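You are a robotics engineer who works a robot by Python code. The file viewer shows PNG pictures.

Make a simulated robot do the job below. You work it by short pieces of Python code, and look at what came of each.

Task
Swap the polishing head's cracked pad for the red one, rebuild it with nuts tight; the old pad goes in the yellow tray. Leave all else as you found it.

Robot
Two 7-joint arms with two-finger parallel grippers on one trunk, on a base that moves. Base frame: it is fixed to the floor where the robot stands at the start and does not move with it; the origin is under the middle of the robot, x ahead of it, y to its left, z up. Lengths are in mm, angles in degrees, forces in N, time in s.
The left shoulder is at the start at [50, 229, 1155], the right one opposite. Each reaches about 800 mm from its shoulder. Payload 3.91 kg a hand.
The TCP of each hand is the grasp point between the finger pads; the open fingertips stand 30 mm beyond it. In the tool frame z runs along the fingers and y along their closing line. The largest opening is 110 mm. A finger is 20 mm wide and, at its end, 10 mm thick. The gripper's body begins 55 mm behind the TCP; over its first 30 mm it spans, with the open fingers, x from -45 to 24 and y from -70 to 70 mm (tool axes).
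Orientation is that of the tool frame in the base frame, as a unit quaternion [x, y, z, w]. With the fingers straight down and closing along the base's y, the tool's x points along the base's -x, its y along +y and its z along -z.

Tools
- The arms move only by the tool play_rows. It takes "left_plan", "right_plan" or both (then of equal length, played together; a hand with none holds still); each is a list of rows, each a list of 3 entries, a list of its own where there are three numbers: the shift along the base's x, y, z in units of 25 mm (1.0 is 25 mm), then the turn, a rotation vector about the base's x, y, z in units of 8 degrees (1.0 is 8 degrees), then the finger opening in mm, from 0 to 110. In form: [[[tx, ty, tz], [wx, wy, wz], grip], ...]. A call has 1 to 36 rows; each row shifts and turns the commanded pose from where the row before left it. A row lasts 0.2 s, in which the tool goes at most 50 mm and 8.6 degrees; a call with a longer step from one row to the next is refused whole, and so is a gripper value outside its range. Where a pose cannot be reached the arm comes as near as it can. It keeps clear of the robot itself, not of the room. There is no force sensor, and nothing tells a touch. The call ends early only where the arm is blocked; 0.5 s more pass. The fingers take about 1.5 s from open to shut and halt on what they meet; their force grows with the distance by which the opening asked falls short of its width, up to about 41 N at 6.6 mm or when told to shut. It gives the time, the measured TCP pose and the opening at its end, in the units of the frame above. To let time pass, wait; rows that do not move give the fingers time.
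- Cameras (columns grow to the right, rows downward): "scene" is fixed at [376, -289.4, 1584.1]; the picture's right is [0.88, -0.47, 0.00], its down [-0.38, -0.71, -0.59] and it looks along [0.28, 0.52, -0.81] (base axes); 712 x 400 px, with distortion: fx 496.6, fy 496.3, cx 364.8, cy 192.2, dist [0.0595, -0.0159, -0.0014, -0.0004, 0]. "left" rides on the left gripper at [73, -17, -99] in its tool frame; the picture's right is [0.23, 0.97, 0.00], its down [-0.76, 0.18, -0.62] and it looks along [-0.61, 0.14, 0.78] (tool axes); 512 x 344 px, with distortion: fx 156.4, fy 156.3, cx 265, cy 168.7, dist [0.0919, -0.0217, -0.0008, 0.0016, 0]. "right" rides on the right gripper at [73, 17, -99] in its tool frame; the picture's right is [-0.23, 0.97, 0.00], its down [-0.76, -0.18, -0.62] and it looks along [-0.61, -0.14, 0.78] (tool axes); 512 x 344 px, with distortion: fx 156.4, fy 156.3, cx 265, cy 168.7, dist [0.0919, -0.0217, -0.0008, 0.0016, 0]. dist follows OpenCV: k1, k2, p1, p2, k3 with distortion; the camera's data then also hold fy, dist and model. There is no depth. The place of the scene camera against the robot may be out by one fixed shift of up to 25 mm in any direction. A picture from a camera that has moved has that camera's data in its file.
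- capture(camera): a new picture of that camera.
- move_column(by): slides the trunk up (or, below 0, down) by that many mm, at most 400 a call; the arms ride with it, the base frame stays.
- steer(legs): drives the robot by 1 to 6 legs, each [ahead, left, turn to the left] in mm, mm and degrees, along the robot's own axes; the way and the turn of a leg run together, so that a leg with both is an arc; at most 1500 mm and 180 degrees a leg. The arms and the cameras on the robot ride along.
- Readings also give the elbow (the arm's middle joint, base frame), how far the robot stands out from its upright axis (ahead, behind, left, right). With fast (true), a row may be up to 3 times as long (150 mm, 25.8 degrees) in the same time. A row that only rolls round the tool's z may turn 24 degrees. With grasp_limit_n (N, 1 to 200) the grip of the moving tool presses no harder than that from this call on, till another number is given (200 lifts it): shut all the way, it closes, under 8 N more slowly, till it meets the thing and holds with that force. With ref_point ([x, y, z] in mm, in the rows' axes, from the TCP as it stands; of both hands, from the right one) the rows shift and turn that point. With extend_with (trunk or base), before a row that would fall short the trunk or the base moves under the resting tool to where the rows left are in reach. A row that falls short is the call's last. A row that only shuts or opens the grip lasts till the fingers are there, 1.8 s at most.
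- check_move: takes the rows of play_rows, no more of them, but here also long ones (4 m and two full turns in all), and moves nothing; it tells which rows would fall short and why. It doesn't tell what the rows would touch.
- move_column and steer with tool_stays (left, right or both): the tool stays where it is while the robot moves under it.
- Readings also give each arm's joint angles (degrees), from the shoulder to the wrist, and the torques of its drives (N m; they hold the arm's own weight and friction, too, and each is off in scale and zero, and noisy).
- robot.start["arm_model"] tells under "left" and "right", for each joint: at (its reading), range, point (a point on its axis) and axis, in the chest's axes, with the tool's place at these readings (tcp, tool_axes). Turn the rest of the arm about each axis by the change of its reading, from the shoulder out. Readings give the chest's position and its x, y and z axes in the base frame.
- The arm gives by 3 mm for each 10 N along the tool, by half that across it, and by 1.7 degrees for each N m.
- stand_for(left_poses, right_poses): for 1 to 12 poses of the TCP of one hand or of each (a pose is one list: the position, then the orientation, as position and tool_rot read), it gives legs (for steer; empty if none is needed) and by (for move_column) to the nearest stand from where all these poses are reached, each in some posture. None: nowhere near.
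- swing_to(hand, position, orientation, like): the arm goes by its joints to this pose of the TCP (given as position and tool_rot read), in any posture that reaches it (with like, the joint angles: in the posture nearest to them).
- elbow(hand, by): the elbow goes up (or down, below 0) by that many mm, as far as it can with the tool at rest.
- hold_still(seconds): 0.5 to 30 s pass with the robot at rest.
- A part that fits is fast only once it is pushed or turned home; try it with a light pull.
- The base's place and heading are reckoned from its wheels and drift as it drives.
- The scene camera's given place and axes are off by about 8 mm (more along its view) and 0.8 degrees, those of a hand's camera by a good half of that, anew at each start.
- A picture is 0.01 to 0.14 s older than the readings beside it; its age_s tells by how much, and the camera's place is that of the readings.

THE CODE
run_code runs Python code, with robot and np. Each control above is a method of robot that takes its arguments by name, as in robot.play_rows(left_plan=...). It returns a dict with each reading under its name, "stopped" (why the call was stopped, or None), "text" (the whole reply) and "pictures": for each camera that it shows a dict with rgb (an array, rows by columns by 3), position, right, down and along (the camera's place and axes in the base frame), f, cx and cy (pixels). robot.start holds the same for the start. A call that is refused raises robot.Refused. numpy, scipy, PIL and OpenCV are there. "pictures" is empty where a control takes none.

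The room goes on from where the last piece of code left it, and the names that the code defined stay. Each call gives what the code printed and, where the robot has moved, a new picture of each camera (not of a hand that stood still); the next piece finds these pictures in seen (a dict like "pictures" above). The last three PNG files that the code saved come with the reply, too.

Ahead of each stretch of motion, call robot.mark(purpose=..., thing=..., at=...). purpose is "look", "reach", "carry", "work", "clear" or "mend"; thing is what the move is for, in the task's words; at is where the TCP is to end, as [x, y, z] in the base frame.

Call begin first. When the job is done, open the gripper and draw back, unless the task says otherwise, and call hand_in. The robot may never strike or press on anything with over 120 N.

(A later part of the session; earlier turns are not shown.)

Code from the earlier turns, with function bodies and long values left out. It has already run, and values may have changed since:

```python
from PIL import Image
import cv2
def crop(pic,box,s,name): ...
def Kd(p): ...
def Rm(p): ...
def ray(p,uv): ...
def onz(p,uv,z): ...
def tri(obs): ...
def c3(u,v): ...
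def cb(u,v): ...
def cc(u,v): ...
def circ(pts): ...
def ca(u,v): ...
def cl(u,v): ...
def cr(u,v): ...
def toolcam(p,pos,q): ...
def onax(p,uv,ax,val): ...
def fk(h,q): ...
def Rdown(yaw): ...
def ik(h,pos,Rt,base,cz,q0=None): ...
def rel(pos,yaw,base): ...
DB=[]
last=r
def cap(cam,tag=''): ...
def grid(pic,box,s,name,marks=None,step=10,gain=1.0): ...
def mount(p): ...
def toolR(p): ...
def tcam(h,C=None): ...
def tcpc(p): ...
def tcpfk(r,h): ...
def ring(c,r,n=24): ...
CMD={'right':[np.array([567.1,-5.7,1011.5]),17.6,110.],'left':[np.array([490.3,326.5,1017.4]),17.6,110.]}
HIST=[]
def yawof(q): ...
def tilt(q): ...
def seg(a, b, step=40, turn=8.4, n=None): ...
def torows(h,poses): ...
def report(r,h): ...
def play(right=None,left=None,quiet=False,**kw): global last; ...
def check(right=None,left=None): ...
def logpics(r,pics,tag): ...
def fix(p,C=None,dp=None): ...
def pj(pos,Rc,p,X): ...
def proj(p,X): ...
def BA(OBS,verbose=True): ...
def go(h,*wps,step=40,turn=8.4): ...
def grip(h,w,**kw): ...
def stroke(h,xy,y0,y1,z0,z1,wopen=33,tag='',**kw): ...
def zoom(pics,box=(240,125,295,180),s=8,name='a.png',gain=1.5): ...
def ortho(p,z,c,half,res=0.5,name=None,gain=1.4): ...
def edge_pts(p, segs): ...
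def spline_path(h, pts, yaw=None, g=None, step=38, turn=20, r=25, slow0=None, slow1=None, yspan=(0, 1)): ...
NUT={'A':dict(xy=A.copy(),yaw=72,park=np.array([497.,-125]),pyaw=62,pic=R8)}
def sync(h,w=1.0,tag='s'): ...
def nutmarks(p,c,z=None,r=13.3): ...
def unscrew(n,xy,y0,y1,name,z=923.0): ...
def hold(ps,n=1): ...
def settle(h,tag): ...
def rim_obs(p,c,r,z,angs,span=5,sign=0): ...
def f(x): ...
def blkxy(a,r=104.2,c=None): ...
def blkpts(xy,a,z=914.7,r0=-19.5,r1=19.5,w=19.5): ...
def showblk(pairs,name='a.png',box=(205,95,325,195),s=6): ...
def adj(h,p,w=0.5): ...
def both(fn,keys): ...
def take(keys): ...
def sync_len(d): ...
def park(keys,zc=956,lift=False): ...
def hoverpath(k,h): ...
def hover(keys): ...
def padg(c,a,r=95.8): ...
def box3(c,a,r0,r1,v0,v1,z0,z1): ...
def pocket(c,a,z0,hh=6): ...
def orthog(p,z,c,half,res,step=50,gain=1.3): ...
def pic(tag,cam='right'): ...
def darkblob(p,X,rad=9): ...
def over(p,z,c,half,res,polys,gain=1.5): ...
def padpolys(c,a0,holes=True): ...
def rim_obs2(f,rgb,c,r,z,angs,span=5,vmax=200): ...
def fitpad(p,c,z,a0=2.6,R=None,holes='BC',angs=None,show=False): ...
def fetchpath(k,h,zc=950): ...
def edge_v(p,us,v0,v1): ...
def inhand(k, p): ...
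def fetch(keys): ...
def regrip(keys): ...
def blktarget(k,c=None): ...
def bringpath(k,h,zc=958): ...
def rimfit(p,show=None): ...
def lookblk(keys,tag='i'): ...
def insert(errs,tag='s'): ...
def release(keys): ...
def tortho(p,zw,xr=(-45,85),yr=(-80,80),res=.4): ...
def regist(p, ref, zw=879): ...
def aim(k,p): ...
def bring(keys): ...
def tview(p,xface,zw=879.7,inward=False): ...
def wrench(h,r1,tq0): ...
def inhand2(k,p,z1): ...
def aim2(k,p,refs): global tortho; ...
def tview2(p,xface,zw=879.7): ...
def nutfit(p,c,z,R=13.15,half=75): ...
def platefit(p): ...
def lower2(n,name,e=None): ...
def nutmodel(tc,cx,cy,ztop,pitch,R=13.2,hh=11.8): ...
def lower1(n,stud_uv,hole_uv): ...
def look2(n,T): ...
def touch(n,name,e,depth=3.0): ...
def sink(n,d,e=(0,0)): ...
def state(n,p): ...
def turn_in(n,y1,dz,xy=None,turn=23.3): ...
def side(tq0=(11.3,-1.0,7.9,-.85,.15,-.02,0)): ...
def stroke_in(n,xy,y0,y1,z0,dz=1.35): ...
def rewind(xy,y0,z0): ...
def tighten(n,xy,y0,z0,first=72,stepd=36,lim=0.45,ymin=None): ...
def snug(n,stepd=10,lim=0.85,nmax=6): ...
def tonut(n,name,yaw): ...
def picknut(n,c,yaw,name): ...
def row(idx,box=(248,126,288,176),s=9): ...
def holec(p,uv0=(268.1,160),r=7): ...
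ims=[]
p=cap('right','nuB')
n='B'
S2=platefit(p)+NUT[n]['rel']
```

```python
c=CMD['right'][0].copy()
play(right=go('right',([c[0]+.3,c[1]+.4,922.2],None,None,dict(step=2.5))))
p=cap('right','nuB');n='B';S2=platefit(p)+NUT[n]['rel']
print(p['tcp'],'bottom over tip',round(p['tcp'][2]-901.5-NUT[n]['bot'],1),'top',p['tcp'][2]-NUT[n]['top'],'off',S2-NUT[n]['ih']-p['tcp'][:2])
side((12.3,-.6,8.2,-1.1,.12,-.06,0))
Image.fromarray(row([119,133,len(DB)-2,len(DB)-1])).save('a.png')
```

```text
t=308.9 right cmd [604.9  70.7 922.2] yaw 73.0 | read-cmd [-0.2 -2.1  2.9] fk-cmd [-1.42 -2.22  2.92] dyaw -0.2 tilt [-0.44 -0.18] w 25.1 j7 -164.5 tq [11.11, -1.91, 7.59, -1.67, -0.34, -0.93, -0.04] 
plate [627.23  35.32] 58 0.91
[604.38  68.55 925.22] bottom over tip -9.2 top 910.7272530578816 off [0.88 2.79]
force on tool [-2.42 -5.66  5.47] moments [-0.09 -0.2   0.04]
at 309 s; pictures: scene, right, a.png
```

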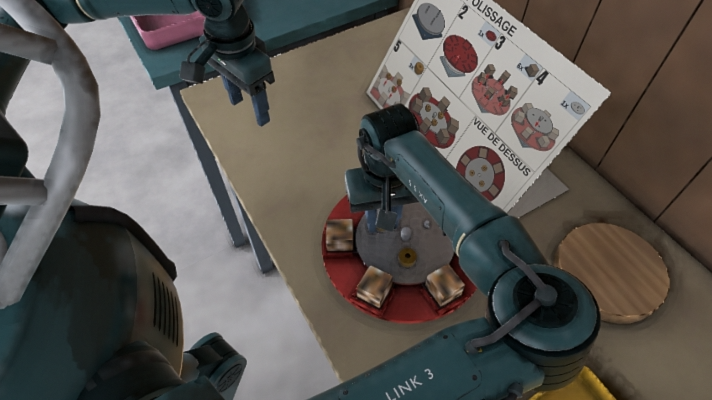

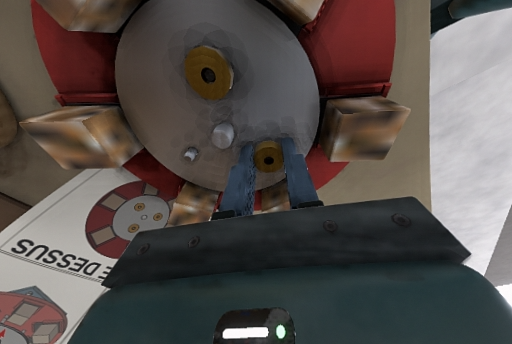

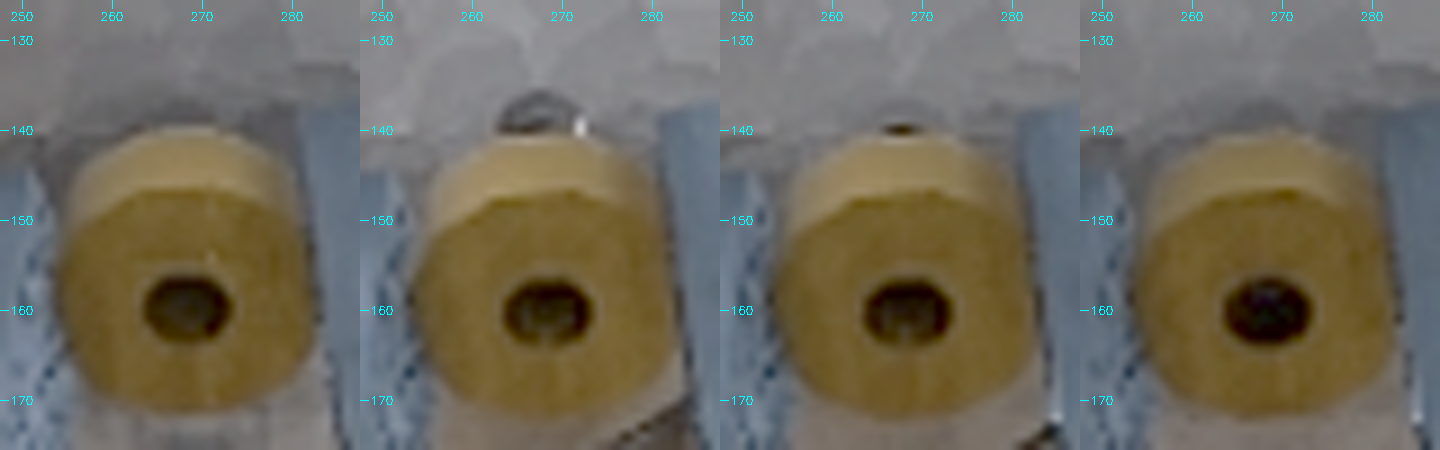

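```python
p=turn_in('B',-251,0.7,np.array([604.6,69.9]))
side((12.3,-.6,8.2,-1.1,.12,-.06,0))
Image.fromarray(row([120,len(DB)-2,len(DB)-1])).save('a.png')
```

```text
t=312.2 right cmd [604.6  69.9 921.5] yaw -251.0 | read-cmd [ 0.3 -0.9  2.6] fk-cmd [ 1.86 -0.68  2.18] dyaw -0.2 tilt [ 0.12 -0.23] w 25.1 j7 159.4 tq [11.05, -0.41, 5.72, -1.08, 0.01, -0.24, 0.02] 
B pose [605.1   68.62 924.01] w 25.1 j7 torque 0.02
force on tool [-0.42  2.5   6.52] moments [-0.28  0.56 -0.02]
at 312 s; pictures: scene, right, a.png
```

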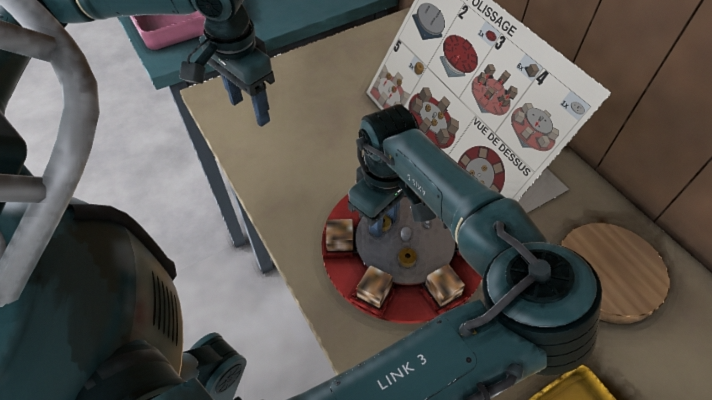

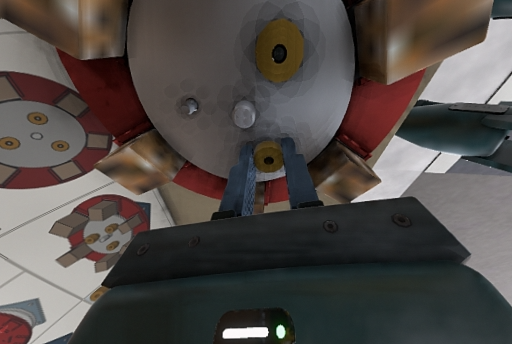

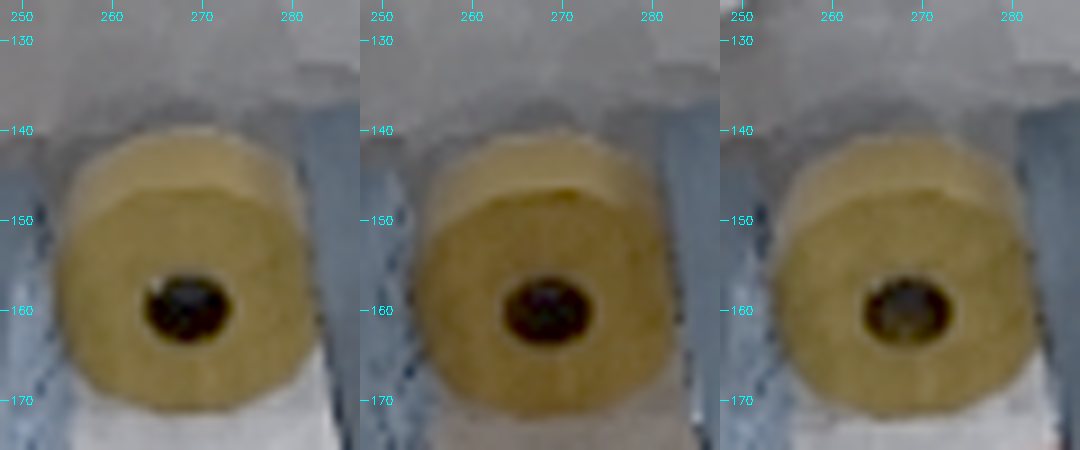

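```python
xy=np.array([604.6,70.0])
p=stroke_in('B',xy,73,-251,924.0)
F=side((12.3,-.6,8.2,-1.1,.12,-.06,0))
xy=xy+np.clip(F[:2]*.08,-.6,.6)
p=stroke_in('B',xy,73,-251,923.4)
F=side((12.3,-.6,8.2,-1.1,.12,-.06,0))
Image.fromarray(row([122,len(DB)-3,len(DB)-2,len(DB)-1])).save('a.png')
```

```text
t=319.7 right cmd [604.6   70.   922.65] yaw -251.0 | read-cmd [ 0.7   0.1  -0.05] fk-cmd [-0.56  0.35 -0.03] dyaw 0.1 tilt [-0.16 -0.03] w 25.2 j7 159.2 tq [13.7, 1.75, 7.39, -1.84, -0.11, 0.55, 0.06] 
B pose [604.39  70.17 923.33] w 25.2 j7 torque 0.06
force on tool [-1.62  6.56 -1.97] moments [-0.15  0.6  -0.06]
t=327.1 right cmd [604.47  70.53 922.05] yaw -251.0 | read-cmd [ 1.13 -1.93  0.85] fk-cmd [ 0.89 -3.14  0.69] dyaw -0.2 tilt [ 0. -0.] w 26.4 j7 159.3 tq [12.72, -0.23, 8.12, -1.95, -0.19, -0.34, 0.07] 
B pose [605.27  68.48 922.69] w 26.4 j7 torque 0.07
force on tool [-2.38 -0.77  0.84] moments [ 0.05  0.14 -0.07]
at 327 s; pictures: scene, a.png
```

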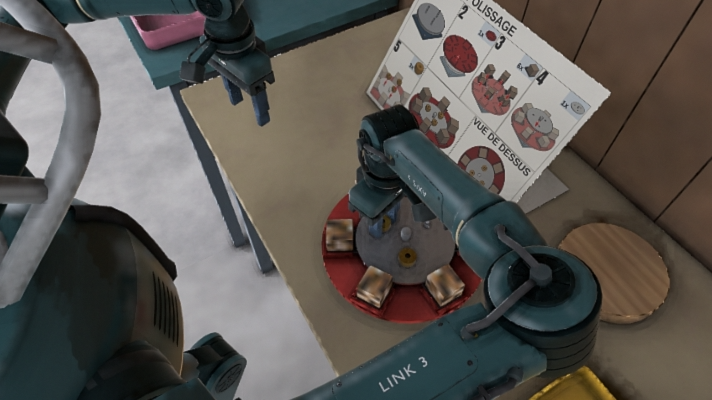

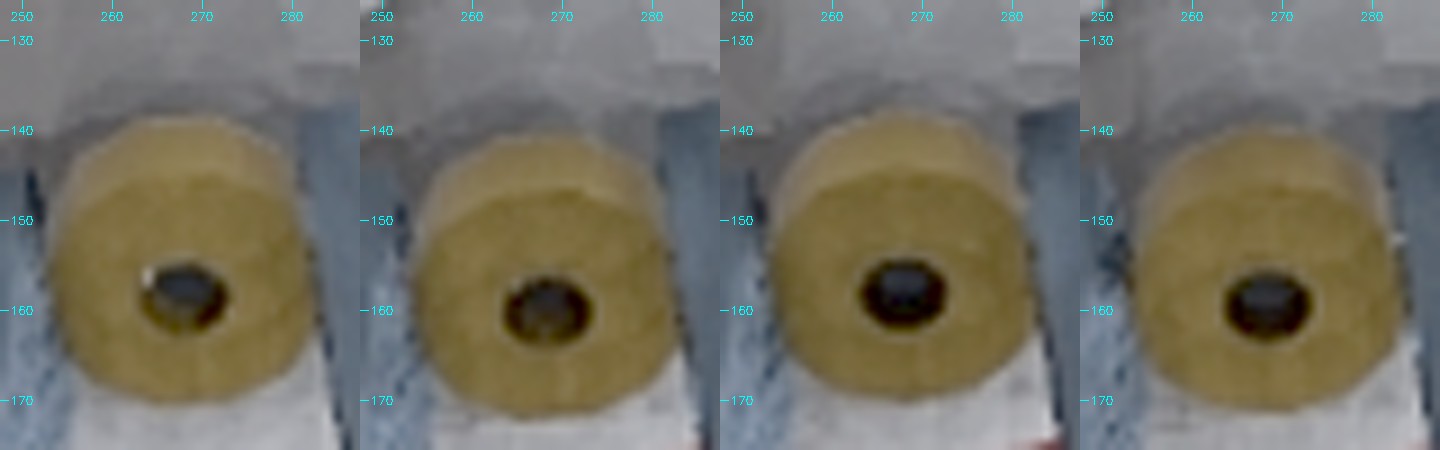

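```python
ims=[]
for i,top in ((122,905.2),(len(DB)-2,906.4),(len(DB)-1,905.2)):
    q=DB[i];c=onz(fix(q),holec(q,(268,158.8)),top)[:2];print(c,q['tcp'])
    im=ortho(q,top,c,20,.08,gain=1.9).copy()
    for a in range(0,360,36):
        d=np.radians(q['yaw']+90+a+18);x,y=15.5*np.cos(d),15.5*np.sin(d);cv2.circle(im,(int(250-y/.08),int(250-x/.08)),3,(0,255,0),-1)
    ims.append(im)
Image.fromarray(np.hstack(ims)).save('a.png')
```

```text
[606.98  -2.87] [607.24  -2.53 922.11]
[604.45  69.5 ] [604.39  70.17 923.33]
[604.7   69.44] [605.27  68.48 922.69]
at 327 s; pictures: a.png
```

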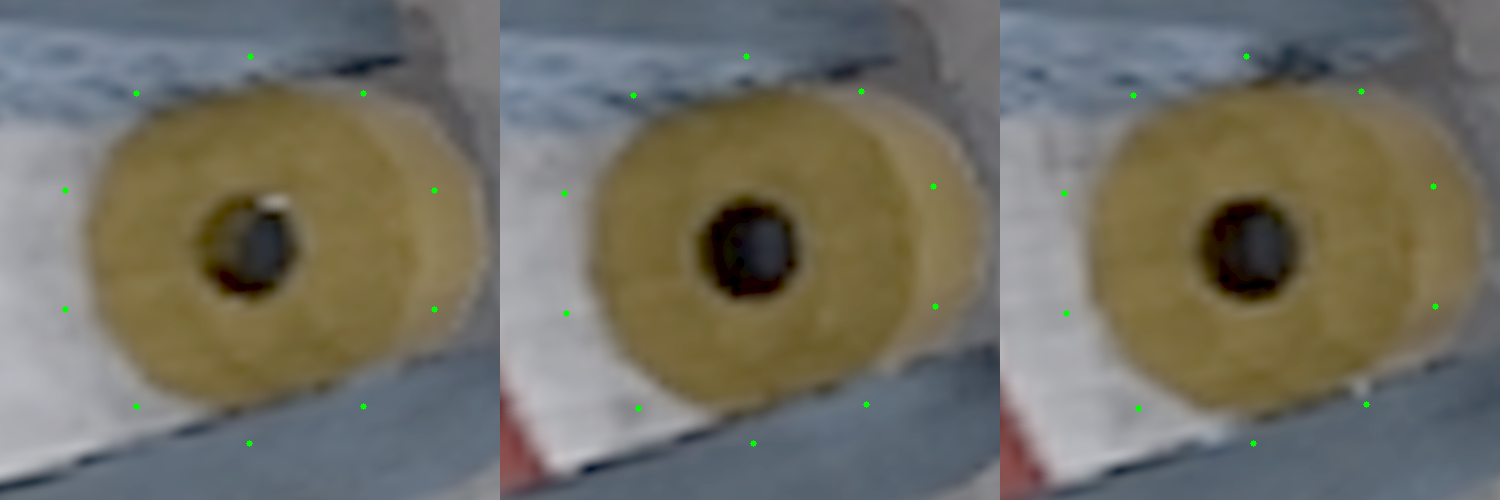

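```python
xy=np.array([604.35,70.4])
p=tighten('B',xy,55,922.2,first=48,stepd=24)
F=side((12.3,-.6,8.2,-1.1,.12,-.06,0));print(p['tcp'])
```

```text
turned 48.0 torque 0.32 w 25.2 dyaw 0.2 z 922.2
turned 72.0 torque 0.41 w 27.0 dyaw 0.4 z 923.6
force on tool [1.45 9.25 2.49] moments [ 1.03  0.03 -0.41]
[605.42  69.68 923.14]
at 333 s; pictures: scene, right, a.png
```

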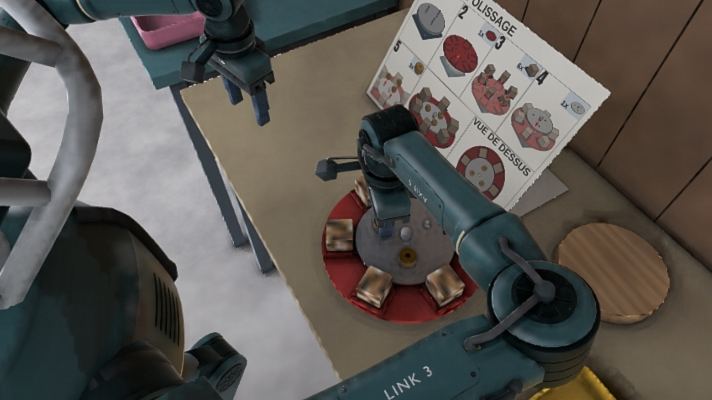

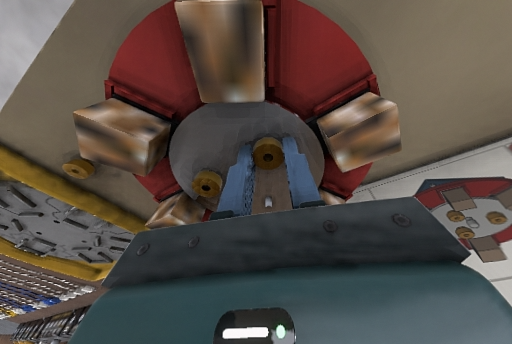

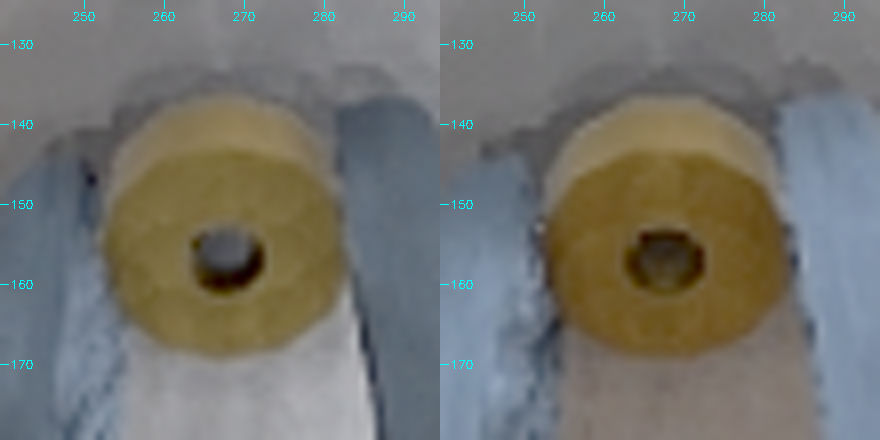

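```python
for e in HIST:
    if e[0]=='right' and abs(e[1][0]-607.7)<.05 and abs(e[1][1]+4.6)<.05: print('A',e[2],e[7][6],e[6][6])
c=CMD['right'];P=c[0]+[0.1,0.7,0]
play(right=[(P,c[1]-16,0)],quiet=True)
def rd():
    print('yaw',CMD['right'][1],'torque',last['right_joint torques'][6],'w',last['right_gripper_width'],'dyaw',round((yawof(last['right_tool_rot'])-CMD['right'][1]+180)%360-180,1))
rd()
for i in range(5):
    c=CMD['right'];play(right=[(c[0].copy(),c[1]-6,0)],quiet=True);rd()
    if last['right_joint torques'][6]>0.72 or last['right_gripper_width']>25.75: break
p=cap('right','nqB');side((12.3,-.6,8.2,-1.1,.12,-.06,0));print(p['tcp'])
Image.fromarray(row([124,len(DB)-2,len(DB)-1])).save('a.png')
```

```text
A 0.0 0.5 -94.4
A -10.0 0.73 -84.6
A -20.0 0.8 -74.8
A -30.0 0.72 -64.2
A -29.0 0.02 -64.7
yaw -33.0 torque -0.08 w 25.5 dyaw -0.4
yaw -39.0 torque 0.52 w 25.2 dyaw 0.7
yaw -45.0 torque 0.73 w 25.4 dyaw 1.2
force on tool [-1.41  0.44  0.77] moments [-0.34 -0.01 -0.73]
[604.83  69.07 922.62]
at 335 s; pictures: scene, right, a.png
```

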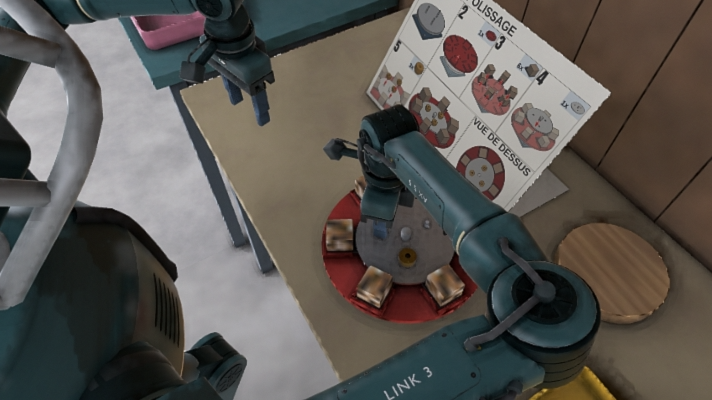

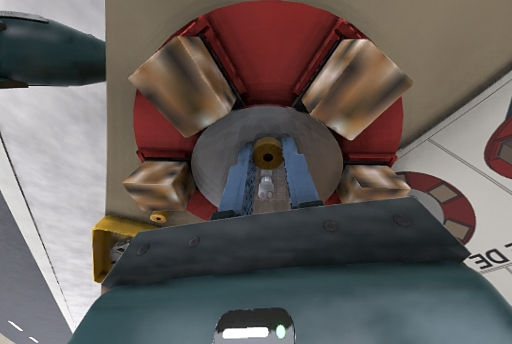

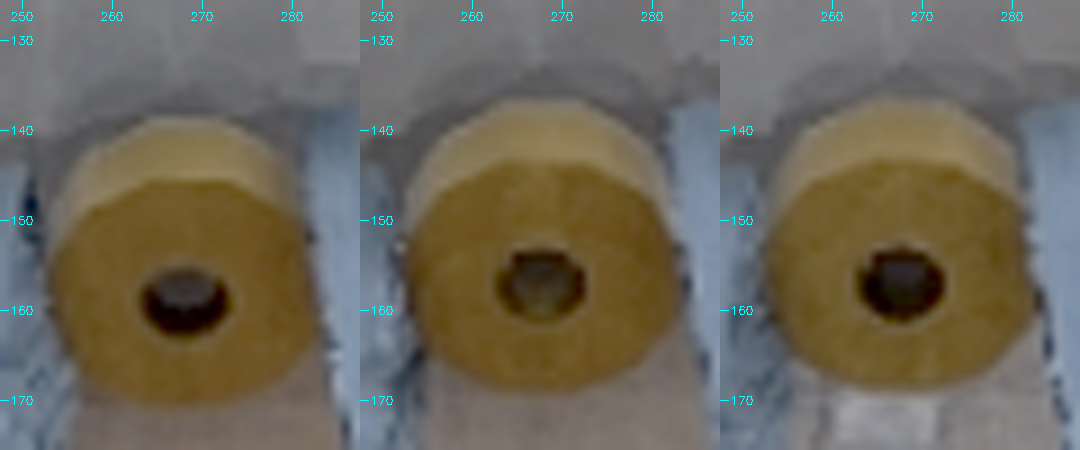

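```python
for i in range(3):
    c=CMD['right'];play(right=[(c[0].copy(),c[1]-6,0)],quiet=True);rd()
    if last['right_gripper_width']>25.65: break
p=cap('right','nqB');print(p['tcp'])
```

```text
yaw -51.0 torque 0.65 w 26.3 dyaw 1.1
[605.12  68.72 923.  ]
at 335 s; pictures: scene, right
```

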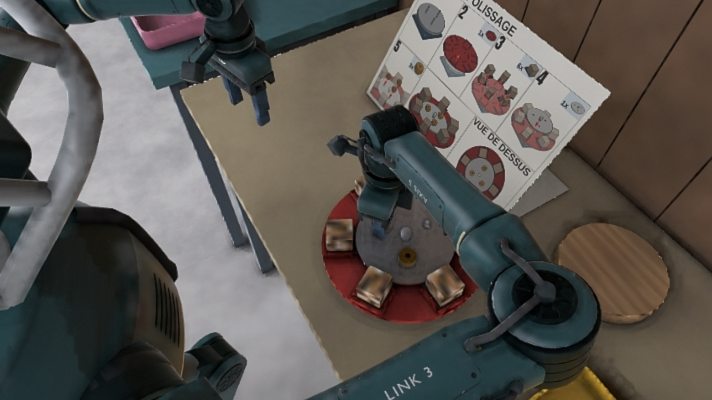

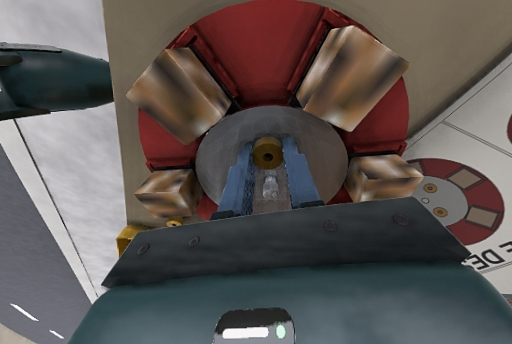

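```python
k=0
for e in HIST:
    if e[0]=='right':
        k+=1
        if k<42: print(k,np.round(e[1],1),e[2],'z',e[3][2],'tq7',e[7][6],'j7',e[6][6])
for i in range(6,33): q=DB[i];print(i,q['tag'],np.round(q['tcp'],1),q.get('yaw'),q['w'],q['j'][6])
```

```text
1 [608.  -1. 965.] -110.0 z 966.0 tq7 -0.06 j7 16.0
2 [608.  -1. 965.] -254.0 z 964.8 tq7 0.01 j7 159.9
3 [607.6  -2.6 923.5] -254.0 z 921.5 tq7 0.03 j7 159.9
4 [607.6  -2.6 923.5] -254.0 z 921.5 tq7 0.01 j7 159.9
5 [607.6  -2.6 925.5] 66.0 z 922.6 tq7 -0.08 j7 -160.4
6 [607.4  -3.2 926.5] 72.0 z 924.9 tq7 -0.08 j7 -166.3
7 [607.6  -2.6 928.8] 72.0 z 927.4 tq7 -0.09 j7 -165.9
8 [607.6  -2.6 930.2] 72.0 z 931.2 tq7 -0.07 j7 -166.3
9 [ 497. -125.  866.] 62 z 869.6 tq7 -0.03 j7 -147.2
10 [ 497.  -125.   842.5] 62.0 z 853.2 tq7 -0.14 j7 -147.4
11 [ 497.  -125.   848.5] 62 z 850.0 tq7 0.03 j7 -147.8
12 [604.3  69.5 945. ] -254 z 948.5 tq7 -0.03 j7 162.4
13 [605.2  69.7 923. ] -257.0 z 920.8 tq7 0.01 j7 165.5
14 [605.2  69.7 923. ] 73.0 z 922.0 tq7 -0.05 j7 -164.0
15 [604.6  69.5 925.6] 73.0 z 925.3 tq7 -0.01 j7 -164.0
16 [604.6  69.5 929.2] 73.0 z 926.7 tq7 -0.1 j7 -164.1
17 [604.6  69.5 930.6] 73.0 z 930.4 tq7 0.08 j7 -164.5
18 [ 497.  -170.   852.3] 62 z 857.4 tq7 -0.16 j7 -154.6
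19 [ 497.  -170.   852.3] 62 z 851.9 tq7 -0.05 j7 -154.4
20 [668.3  36.2 940. ] -268 z 940.7 tq7 -0.05 j7 163.3
21 [668.6  36.  922.5] -270.0 z 922.8 tq7 -0.02 j7 165.2
22 [668.6  36.  924.7] 60.0 z 924.8 tq7 -0.11 j7 -164.5
23 [668.6  36.  925.4] 60.0 z 924.5 tq7 -0.04 j7 -163.9
24 [668.6  36.  929. ] 60.0 z 925.1 tq7 -0.05 j7 -164.2
25 [668.6  36.  930.4] 60.0 z 929.6 tq7 -0.02 j7 -163.8
26 [668.6  36.  937. ] 60.0 z 937.6 tq7 -0.1 j7 -163.8
27 [ 542.  -198.   855.8] 52 z 855.2 tq7 -0.04 j7 -157.4
28 [ 542.  -198.   855.8] 52 z 855.2 tq7 -0.03 j7 -157.4
29 [630. -72. 975.] -87.5 z 974.7 tq7 -0.02 j7 -16.0
30 [631.5 -69.7 950. ] -87.4 z 950.9 tq7 0.0 j7 -16.0
31 [631.5 -69.7 923. ] -87.4 z 923.3 tq7 -0.06 j7 -15.8
32 [631.5 -69.7 923. ] -87.4 z 923.4 tq7 -0.03 j7 -15.8
33 [631.5 -69.7 945. ] -87.4 z 944.7 tq7 -0.08 j7 -15.7
34 [ 600. -172.  867.] -87.4 z 868.5 tq7 -0.01 j7 -22.0
35 [ 600. -172.  867.] -87.4 z 866.3 tq7 -0.03 j7 -21.9
36 [719.3 -13.6 948. ] -27.4 z 948.3 tq7 0.0 j7 -87.9
37 [719.3 -13.6 923. ] -27.4 z 923.3 tq7 0.01 j7 -88.1
38 [719.3 -13.6 923. ] -27.4 z 923.3 tq7 0.01 j7 -88.0
39 [ 662. -172.  867.] -87.4 z 868.7 tq7 -0.07 j7 -30.9
40 [ 662. -172.  867.] -87.4 z 865.7 tq7 0.01 j7 -30.8
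41 [714.6  90.5 948. ] 32.6 z 947.3 tq7 -0.02 j7 -146.7
6 a1 [609.4  -0.8 966.1] None 38.1 16.0
7 a2 [608.5  -0.5 965.3] None 38.1 159.9
8 a3 [607.   -2.1 922. ] -254.0 35.8 159.9
9 a4 [607.2  -2.1 922.2] -254.0 26.3 159.9
10 a5 [608.5  -1.3 923.2] 66.0 25.0 -160.4
11 a6 [607.9  -2.1 924.9] 72.0 25.0 -166.3
12 a7 [607.5  -3.2 927.1] 72.0 26.7 -165.9
13 a8 [607.3  -2.7 931.1] 72.0 26.7 -166.3
14 pa [ 495.6 -124.1  869.1] 62 26.7 -147.2
15 pa2 [ 496.7 -125.4  852.7] 62.0 26.5 -147.4
16 pa3 [ 497.7 -126.2  850. ] 62 35.9 -147.8
17 b1 [607.   70.3 947.4] -254 35.9 162.4
18 Bg [604.   68.9 920.9] -257.0 35.9 165.5
19 B1 [604.3  69.9 922. ] 73.0 25.0 -164.0
20 b2 [604.6  69.9 925.4] 73.0 26.3 -164.0
21 b3 [604.5  69.6 927.9] 73.0 26.7 -164.1
22 b4 [605.3  69.5 930.7] 73.0 25.2 -164.5
23 pb [ 496.9 -168.3  857.2] 62 25.2 -154.6
24 pb2 [ 496.6 -168.2  852. ] 62 36.0 -154.4
25 c1 [669.   35.4 941.4] -268 36.0 163.3
26 Cg [668.9  34.9 923.6] -270.0 36.0 165.2
27 C1 [669.7  37.9 924.4] 60.0 24.8 -164.5
28 c2 [668.6  37.  924. ] 60.0 26.4 -163.9
29 c3 [669.1  36.6 925.6] 60.0 26.9 -164.2
30 c4 [668.2  37.3 930.4] 60.0 24.9 -163.8
31 pc [ 539.8 -199.4  855.7] 52 24.9 -157.4
32 pc2 [ 539.8 -199.4  855.7] 52 36.2 -157.4
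at 335 s; pictures: none, as the robot has not moved
```

```python
p,c=tonut('C','far nut',52)
```

```text
every row is in reach
t=339.6 right cmd [ 538.18 -198.85  877.  ] yaw 52.0 | read-cmd [ 0.42  0.15 -0.8 ] fk-cmd [ 0.1   1.1  -0.01] dyaw -0.0 tilt [ 0.36 -0.21] w 35.4 j7 -156.8 tq [6.47, -0.56, 6.29, 0.07, 0.12, 0.02, 0.03] 
[ 538.36 -198.48  876.  ] [ 538.23 -200.38]
at 340 s; pictures: scene, right, a.png
```

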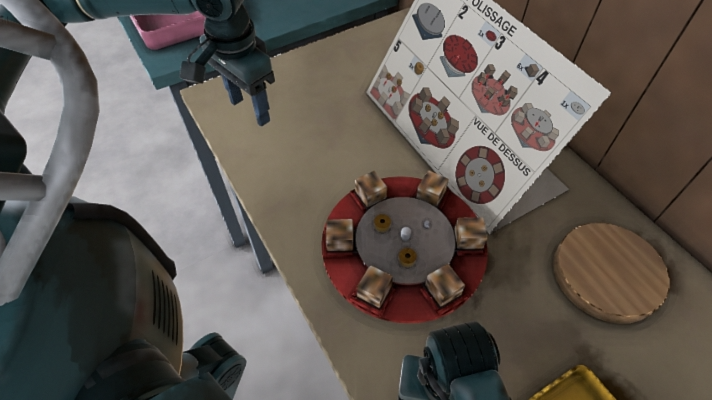

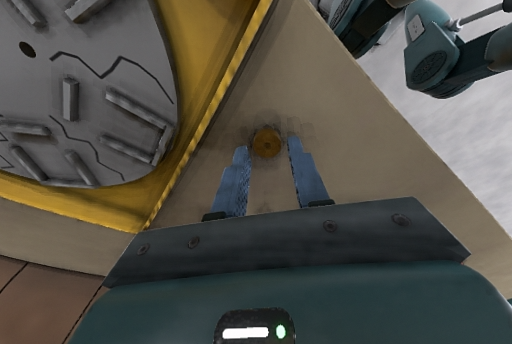

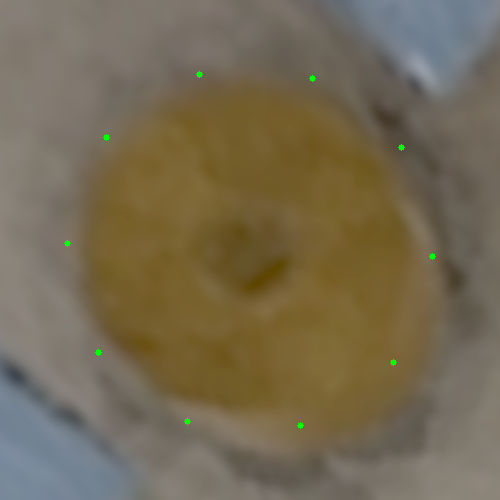

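```python
print(NUT['C'].keys(),NUT['C']['xy'])
NUT['C']['xy']=np.array([668.3,36.0])
picknut('C',c,60,'far nut')
print(holec(NUT['C']['hpic']))
```

```text
dict_keys(['xy', 'yaw', 'park', 'pyaw', 'pic', 'parkpic']) [668.6  36.3]
t=340.9 right cmd [ 538.23 -200.38  854.5 ] yaw 52.0 | read-cmd [0.27 0.38 1.4 ] fk-cmd [-0.09  0.2   2.91] dyaw -0.0 tilt [ 0.05 -0.1 ] w 35.4 j7 -156.7 tq [6.54, -0.32, 6.06, 0.15, 0.06, -0.11, 0.04] 
in tool [-0.05  1.01]
t=341.7 right cmd [ 537.62 -199.85  854.5 ] yaw 52.0 | read-cmd [ 0.38 -0.55  1.6 ] fk-cmd [0.67 1.18 3.45] dyaw -0.0 tilt [ 0.2  -0.16] w 25.0 j7 -156.4 tq [6.29, 0.62, 6.19, 0.69, 0.11, -0.02, -0.06] 
top below TCP 18.38334253866251
every row is in reach
t=344.9 right cmd [668.3  36.  959. ] yaw 60.0 | read-cmd [-2.4 -0.9  1.2] fk-cmd [-2.23  0.47  2.06] dyaw -0.3 tilt [-0.11  0.2 ] w 25.3 j7 -163.6 tq [12.67, -0.03, 7.82, -0.95, 0.17, -0.05, -0.07] 
[665.95  36.25 960.33]
nut off axis [-0.07 -0.08]
[268.97 157.37]
at 345 s; pictures: scene, right, a.png
```

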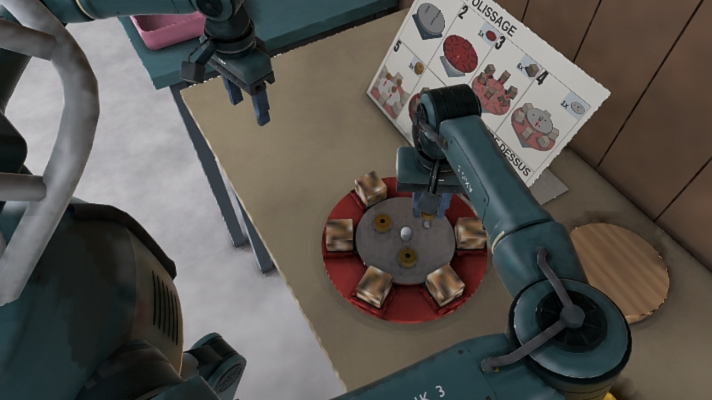

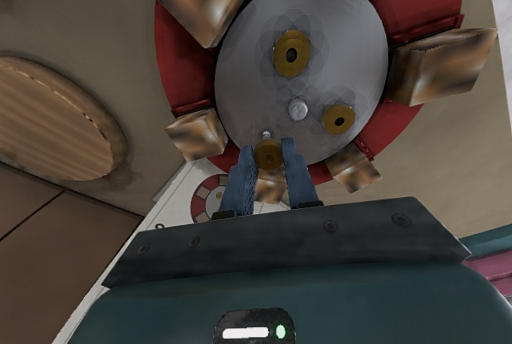

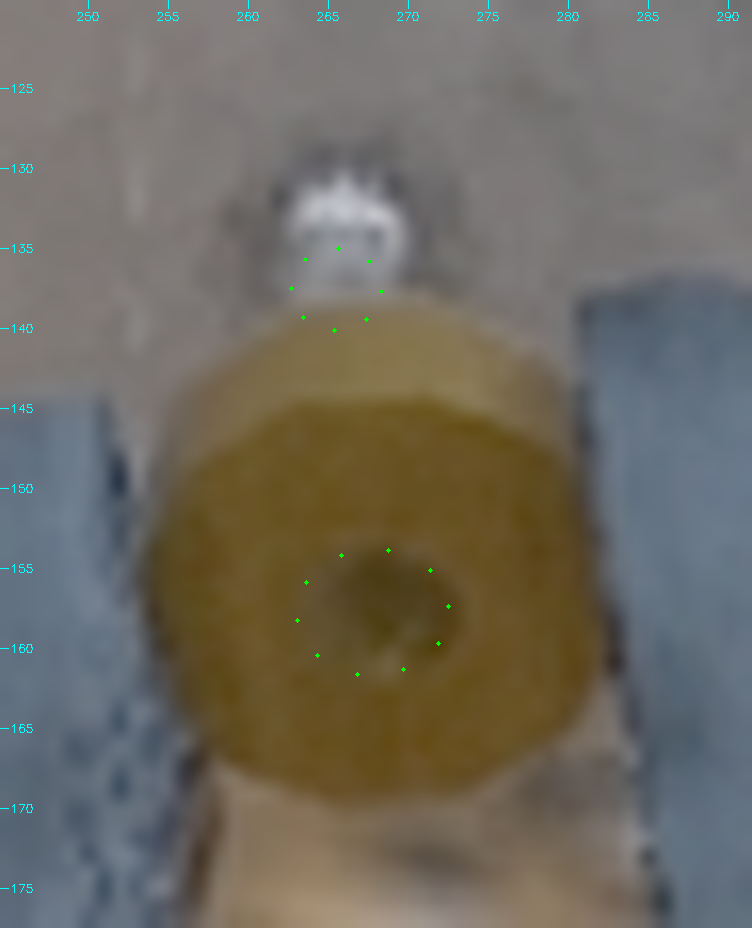

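```python
q=NUT['C']['hpic'];f=fix(q)
S_=onz(f,(266.2,138.9),901.5)[:2];ih=onz(f,(268.25,157.6),q['tcp'][2]-NUT['C']['top'])[:2]-q['tcp'][:2];pc=platefit(q)
print('stud',S_,'ih',ih,'plate',pc,'aim',S_-ih,'aim less bias',S_-ih-[1.1,1.7])
# nut centres while on the studs, same camera heading
for i,top in ((10,905),(11,906.3),(12,907.6),(13,909.5),(118,931.2-15),(119,909.6),(19,905),(20,906.3),(21,907.6),(22,909.5),(134,932.06-15),(135,909.6),(27,905),(28,906.3),(29,907.6),(30,909.5)):
    p_=DB[i];c0=p_['tcp'][:2];cc=nutfit(p_,c0,top,half=35);print(i,p_['tag'],np.round(p_['tcp'],1),'nut',np.round(cc,2),'px',proj(fix(p_),[[*cc,top]])[0].round(1))
for i,top in ((115,15),(116,15),(128,14.9),(129,14.9),(len(DB)-1,18.4)):
    p_=DB[i];c0=p_['tcp'][:2];cc=nutfit(p_,c0,p_['tcp'][2]-top,half=35);print(i,p_['tag'],'ih',np.round(cc-c0,2),'px',proj(fix(p_),[[*cc,p_['tcp'][2]-top]])[0].round(1))
```

```text
plate [626.86  35.44] 48 0.36
stud [668.81  37.6 ] ih [-0.52 -0.01] plate [626.86  35.44] aim [669.33  37.62] aim less bias [668.23  35.92]
10 a5 [608.5  -1.3 923.2] nut [608.1   -2.29] px [267.6 157.1]
11 a6 [607.9  -2.1 924.9] nut [607.31  -2.93] px [267.9 156.8]
12 a7 [607.5  -3.2 927.1] nut [607.67  -3.37] px [267.7 157.1]
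13 a8 [607.3  -2.7 931.1] nut [607.8   -1.98] px [267.8 156.7]
118 nuA [606.8  -3.4 931.2] nut [606.04  -4.  ] px [268.4 159.4]
119 nuA [607.   -4.1 925.4] nut [606.38  -4.22] px [268.6 159.4]
19 B1 [604.3  69.9 922. ] nut [604.33  70.24] px [268.1 159.2]
20 b2 [604.6  69.9 925.4] nut [604.25  69.47] px [268.  156.9]
21 b3 [604.5  69.6 927.9] nut [604.4   69.42] px [267.9 156.5]
22 b4 [605.3  69.5 930.7] nut [605.17  70.12] px [268.3 156.6]
134 nuB [603.8  68.2 932.1] nut [603.24  68.05] px [268.4 159.8]
135 nuB [604.4  68.6 925.2] nut [603.83  68.76] px [268.5 159.8]
27 C1 [669.7  37.9 924.4] nut [669.02  36.88] px [267.7 156.2]
28 c2 [668.6  37.  924. ] nut [668.53  36.69] px [267.7 158.1]
29 c3 [669.1  36.6 925.6] nut [668.64  36.07] px [267.9 157.5]
30 c4 [668.2  37.3 930.4] nut [669.37  37.99] px [267.5 157.5]
115 nhA2 ih [-0.88 -0.62] px [268.5 159.3]
116 nlA ih [-0.57 -0.62] px [268.2 159.4]
128 nhB ih [-0.73 -0.19] px [268.5 159.8]
129 nlB ih [-0.68 -0.12] px [268.5 159.8]
145 nhC ih [-0.07 -0.08] px [267.8 157.8]
at 345 s; pictures: none, as the robot has not moved
```

```python
n='C';NUT[n]['ih']=ih+[1.2,1.7];NUT[n]['rel']=S_-pc
T=S_-NUT[n]['ih'];print(T)
adj('right',q,.7)
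play(right=hold(spline_path('right',[[*T,950],[*T,901.5+NUT[n]['bot']+3.0]],step=7,slow1=3)))
look2(n,T)
Image.fromarray(row([117,131,134,len(DB)-1])).save('b.png')
```

```text
[668.13  35.92]
t=345.9 right cmd [668.13  35.92 941.28] yaw 60.0 | read-cmd [1.07 0.48 1.02] fk-cmd [0.79 0.61 1.92] dyaw -0.3 tilt [-0.21  0.14] w 25.3 j7 -164.1 tq [12.87, 0.38, 8.09, -0.92, 0.15, -0.02, 0.03] 
plate [627.49  36.27] 48 0.3
[669.15  36.41 942.46] go by (plate) [-0.4   0.34] go by (readings) [-1.02 -0.5 ]
at 346 s; pictures: scene, right, a.png, b.png
```

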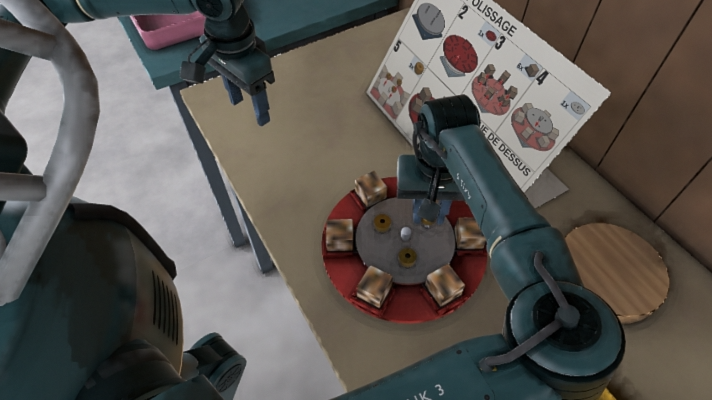

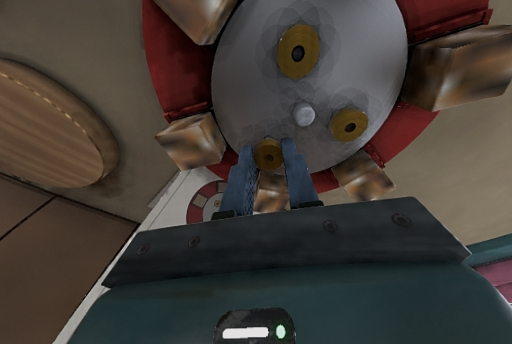

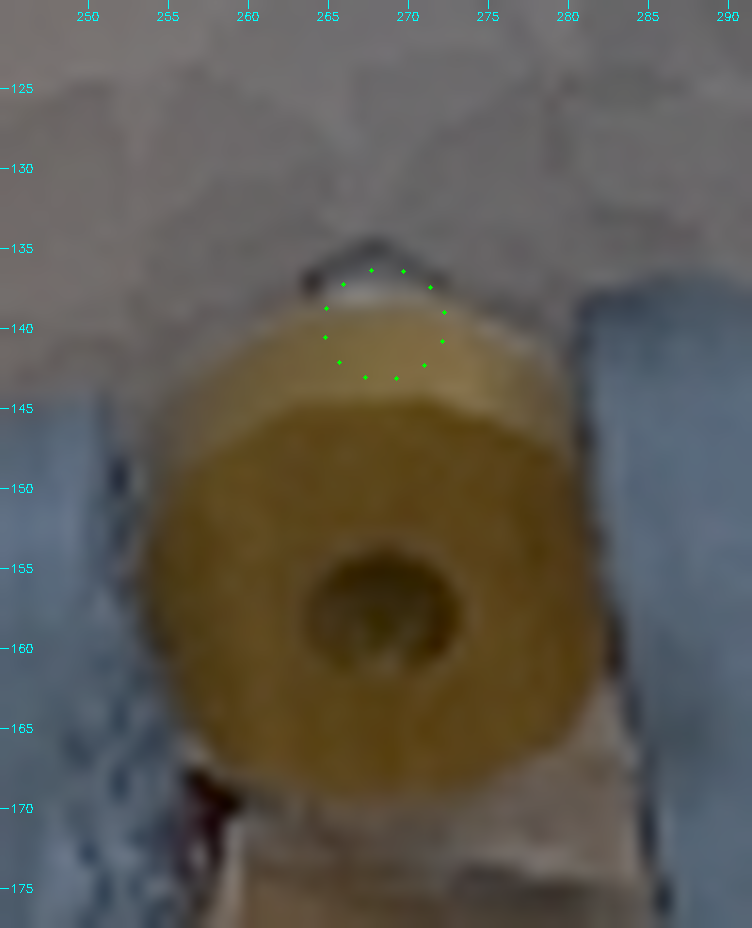

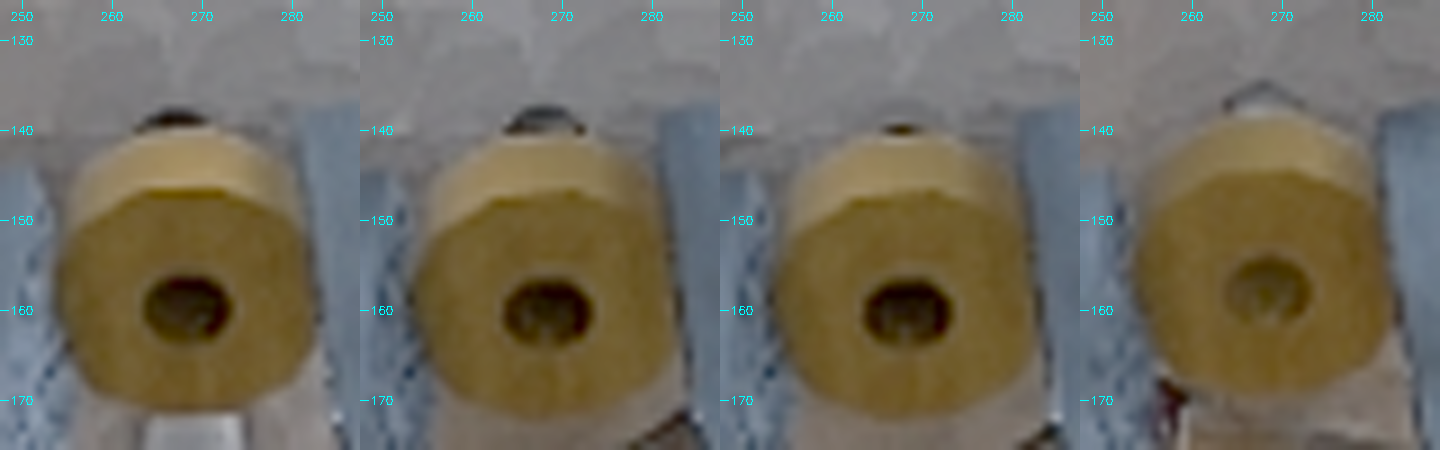

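```python
robot.mark(purpose='work',thing='far nut',at=[668.4,36.4,924])
c=CMD['right'][0].copy();T=c[:2]+[-0.35,0.15]
play(right=go('right',([*T,939.5],None,None),([*T,934.3],None,None,dict(step=1.8))))
p=cap('right','nuC');S2=platefit(p)+NUT[n]['rel']
print(p['tcp'],'bottom over tip',round(p['tcp'][2]-901.5-NUT[n]['bot'],1),'off',S2-NUT[n]['ih']-p['tcp'][:2])
TQC=(12.8,.1,8.1,-1.0,.14,-.04,0);side(TQC)
Image.fromarray(row([117,134,len(DB)-2,len(DB)-1])).save('a.png')
```

```text
t=347.0 right cmd [667.78  36.07 934.3 ] yaw 60.0 | read-cmd [ 0.52 -0.17 -1.  ] fk-cmd [ 0.96 -0.06  0.32] dyaw -0.3 tilt [-0.21  0.14] w 25.3 j7 -164.0 tq [12.95, 0.08, 7.86, -0.88, 0.05, -0.04, 0.01] 
plate [627.35  36.36] 54 0.33
[668.83  36.13 933.99] bottom over tip -4.3 off [-0.21  0.72]
force on tool [0.64 0.52 0.35] moments [-0.15  0.17 -0.01]
at 347 s; pictures: scene, right, a.png
```

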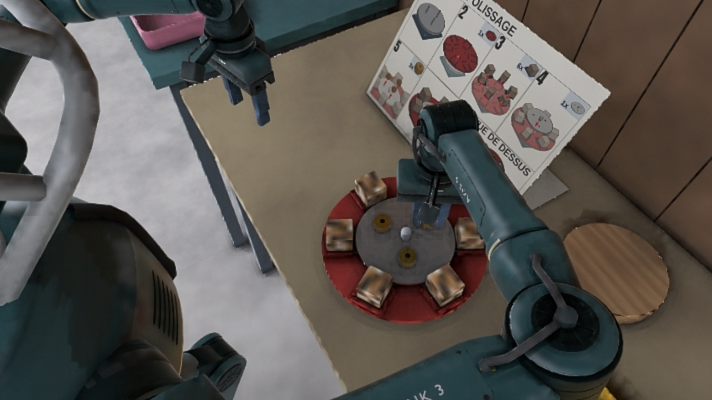

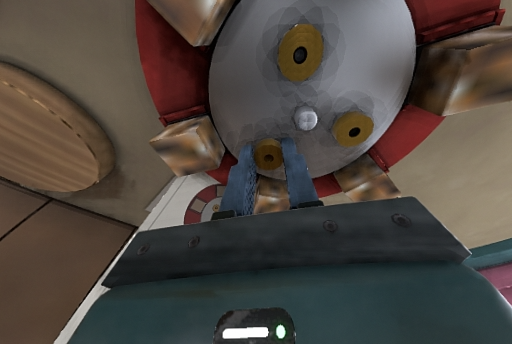

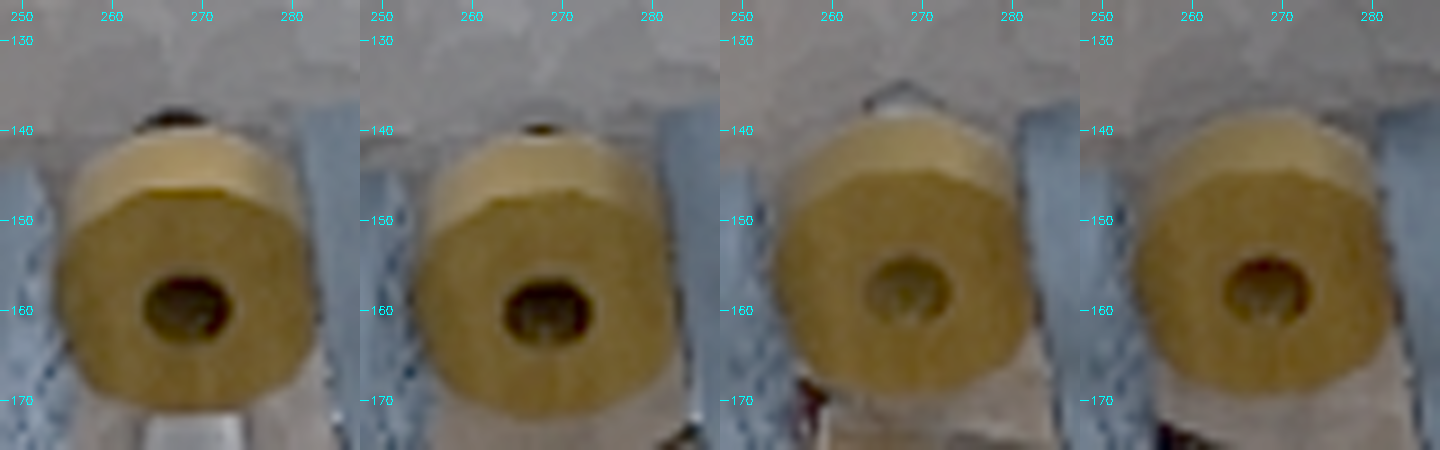

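```python
c=CMD['right'][0].copy()
play(right=go('right',([c[0],c[1]+.2,926.4],None,None,dict(step=2.7))))
p=cap('right','nuC');F=side(TQC);b=p['tcp'][2]-901.5-NUT[n]['bot'];print(p['tcp'],'bottom over tip',b)
if -11<b<-8:
    xy=CMD['right'][0][:2]+np.clip(F[:2]*.1,-.7,.7)
    p=turn_in('C',-264,1.2,xy);F=side(TQC)
Image.fromarray(row([135,136,len(DB)-2,len(DB)-1])).save('a.png')
```

```text
t=347.9 right cmd [667.78  36.27 926.4 ] yaw 60.0 | read-cmd [ 0.42 -1.57  1.4 ] fk-cmd [ 0.3  -0.17  2.82] dyaw -0.3 tilt [-0.16  0.04] w 25.3 j7 -164.0 tq [11.1, -2.05, 6.84, -1.46, 0.01, -0.59, -0.04] 
force on tool [-4.38 -7.65  6.36] moments [ 0.01 -1.12  0.04]
[668.28  35.25 928.27] bottom over tip -10.01459919190836
t=351.2 right cmd [667.34  35.57 925.2 ] yaw -264.0 | read-cmd [ 1.56 -0.47  2.3 ] fk-cmd [ 1.72 -1.38  1.88] dyaw 0.1 tilt [ 0.02 -0.32] w 25.3 j7 158.6 tq [11.32, -0.77, 6.5, -1.35, 0.26, -0.1, -0.06] 
C pose [669.32  35.1  927.06] w 25.3 j7 torque -0.06
force on tool [-3.49 -2.82  5.13] moments [ 0.81 -0.38  0.06]
at 351 s; pictures: scene, right, a.png
```

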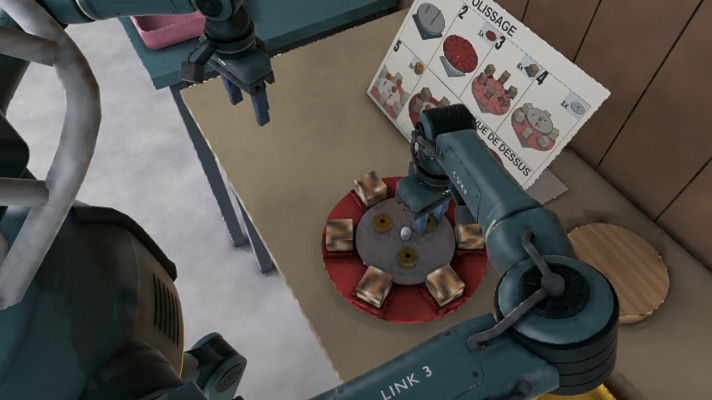

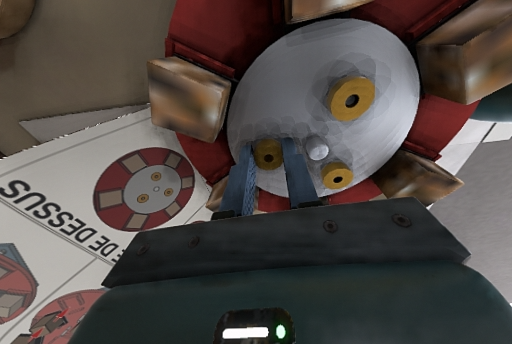

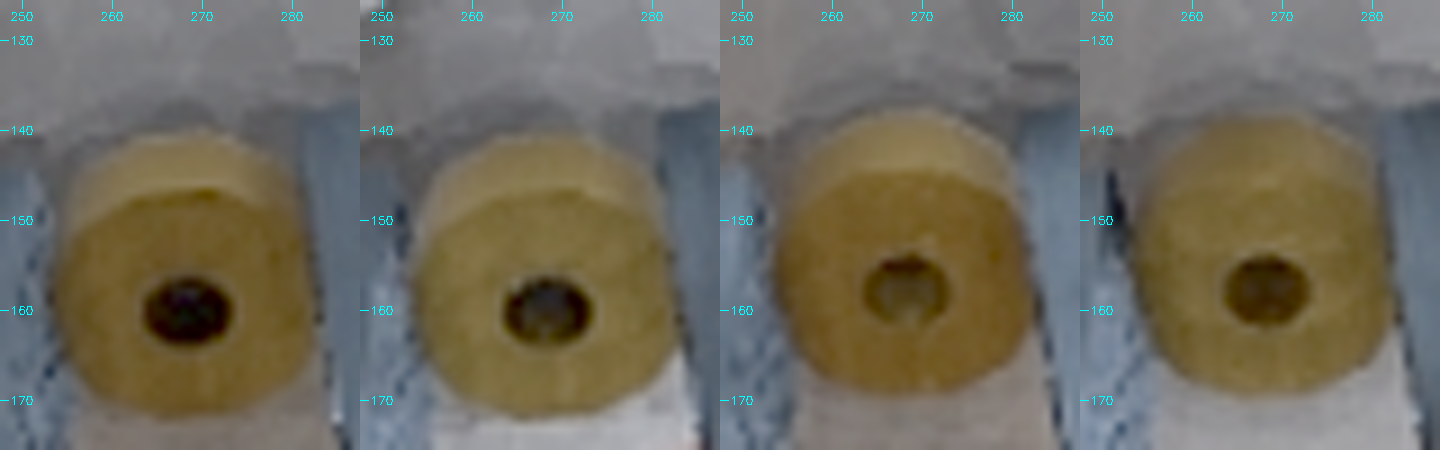

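```python
Image.fromarray(np.vstack([row([26,27,29,30]),row([31,len(DB)-4,len(DB)-2,len(DB)-1])])).save('a.png')
```

```text
at 351 s; pictures: a.png
```

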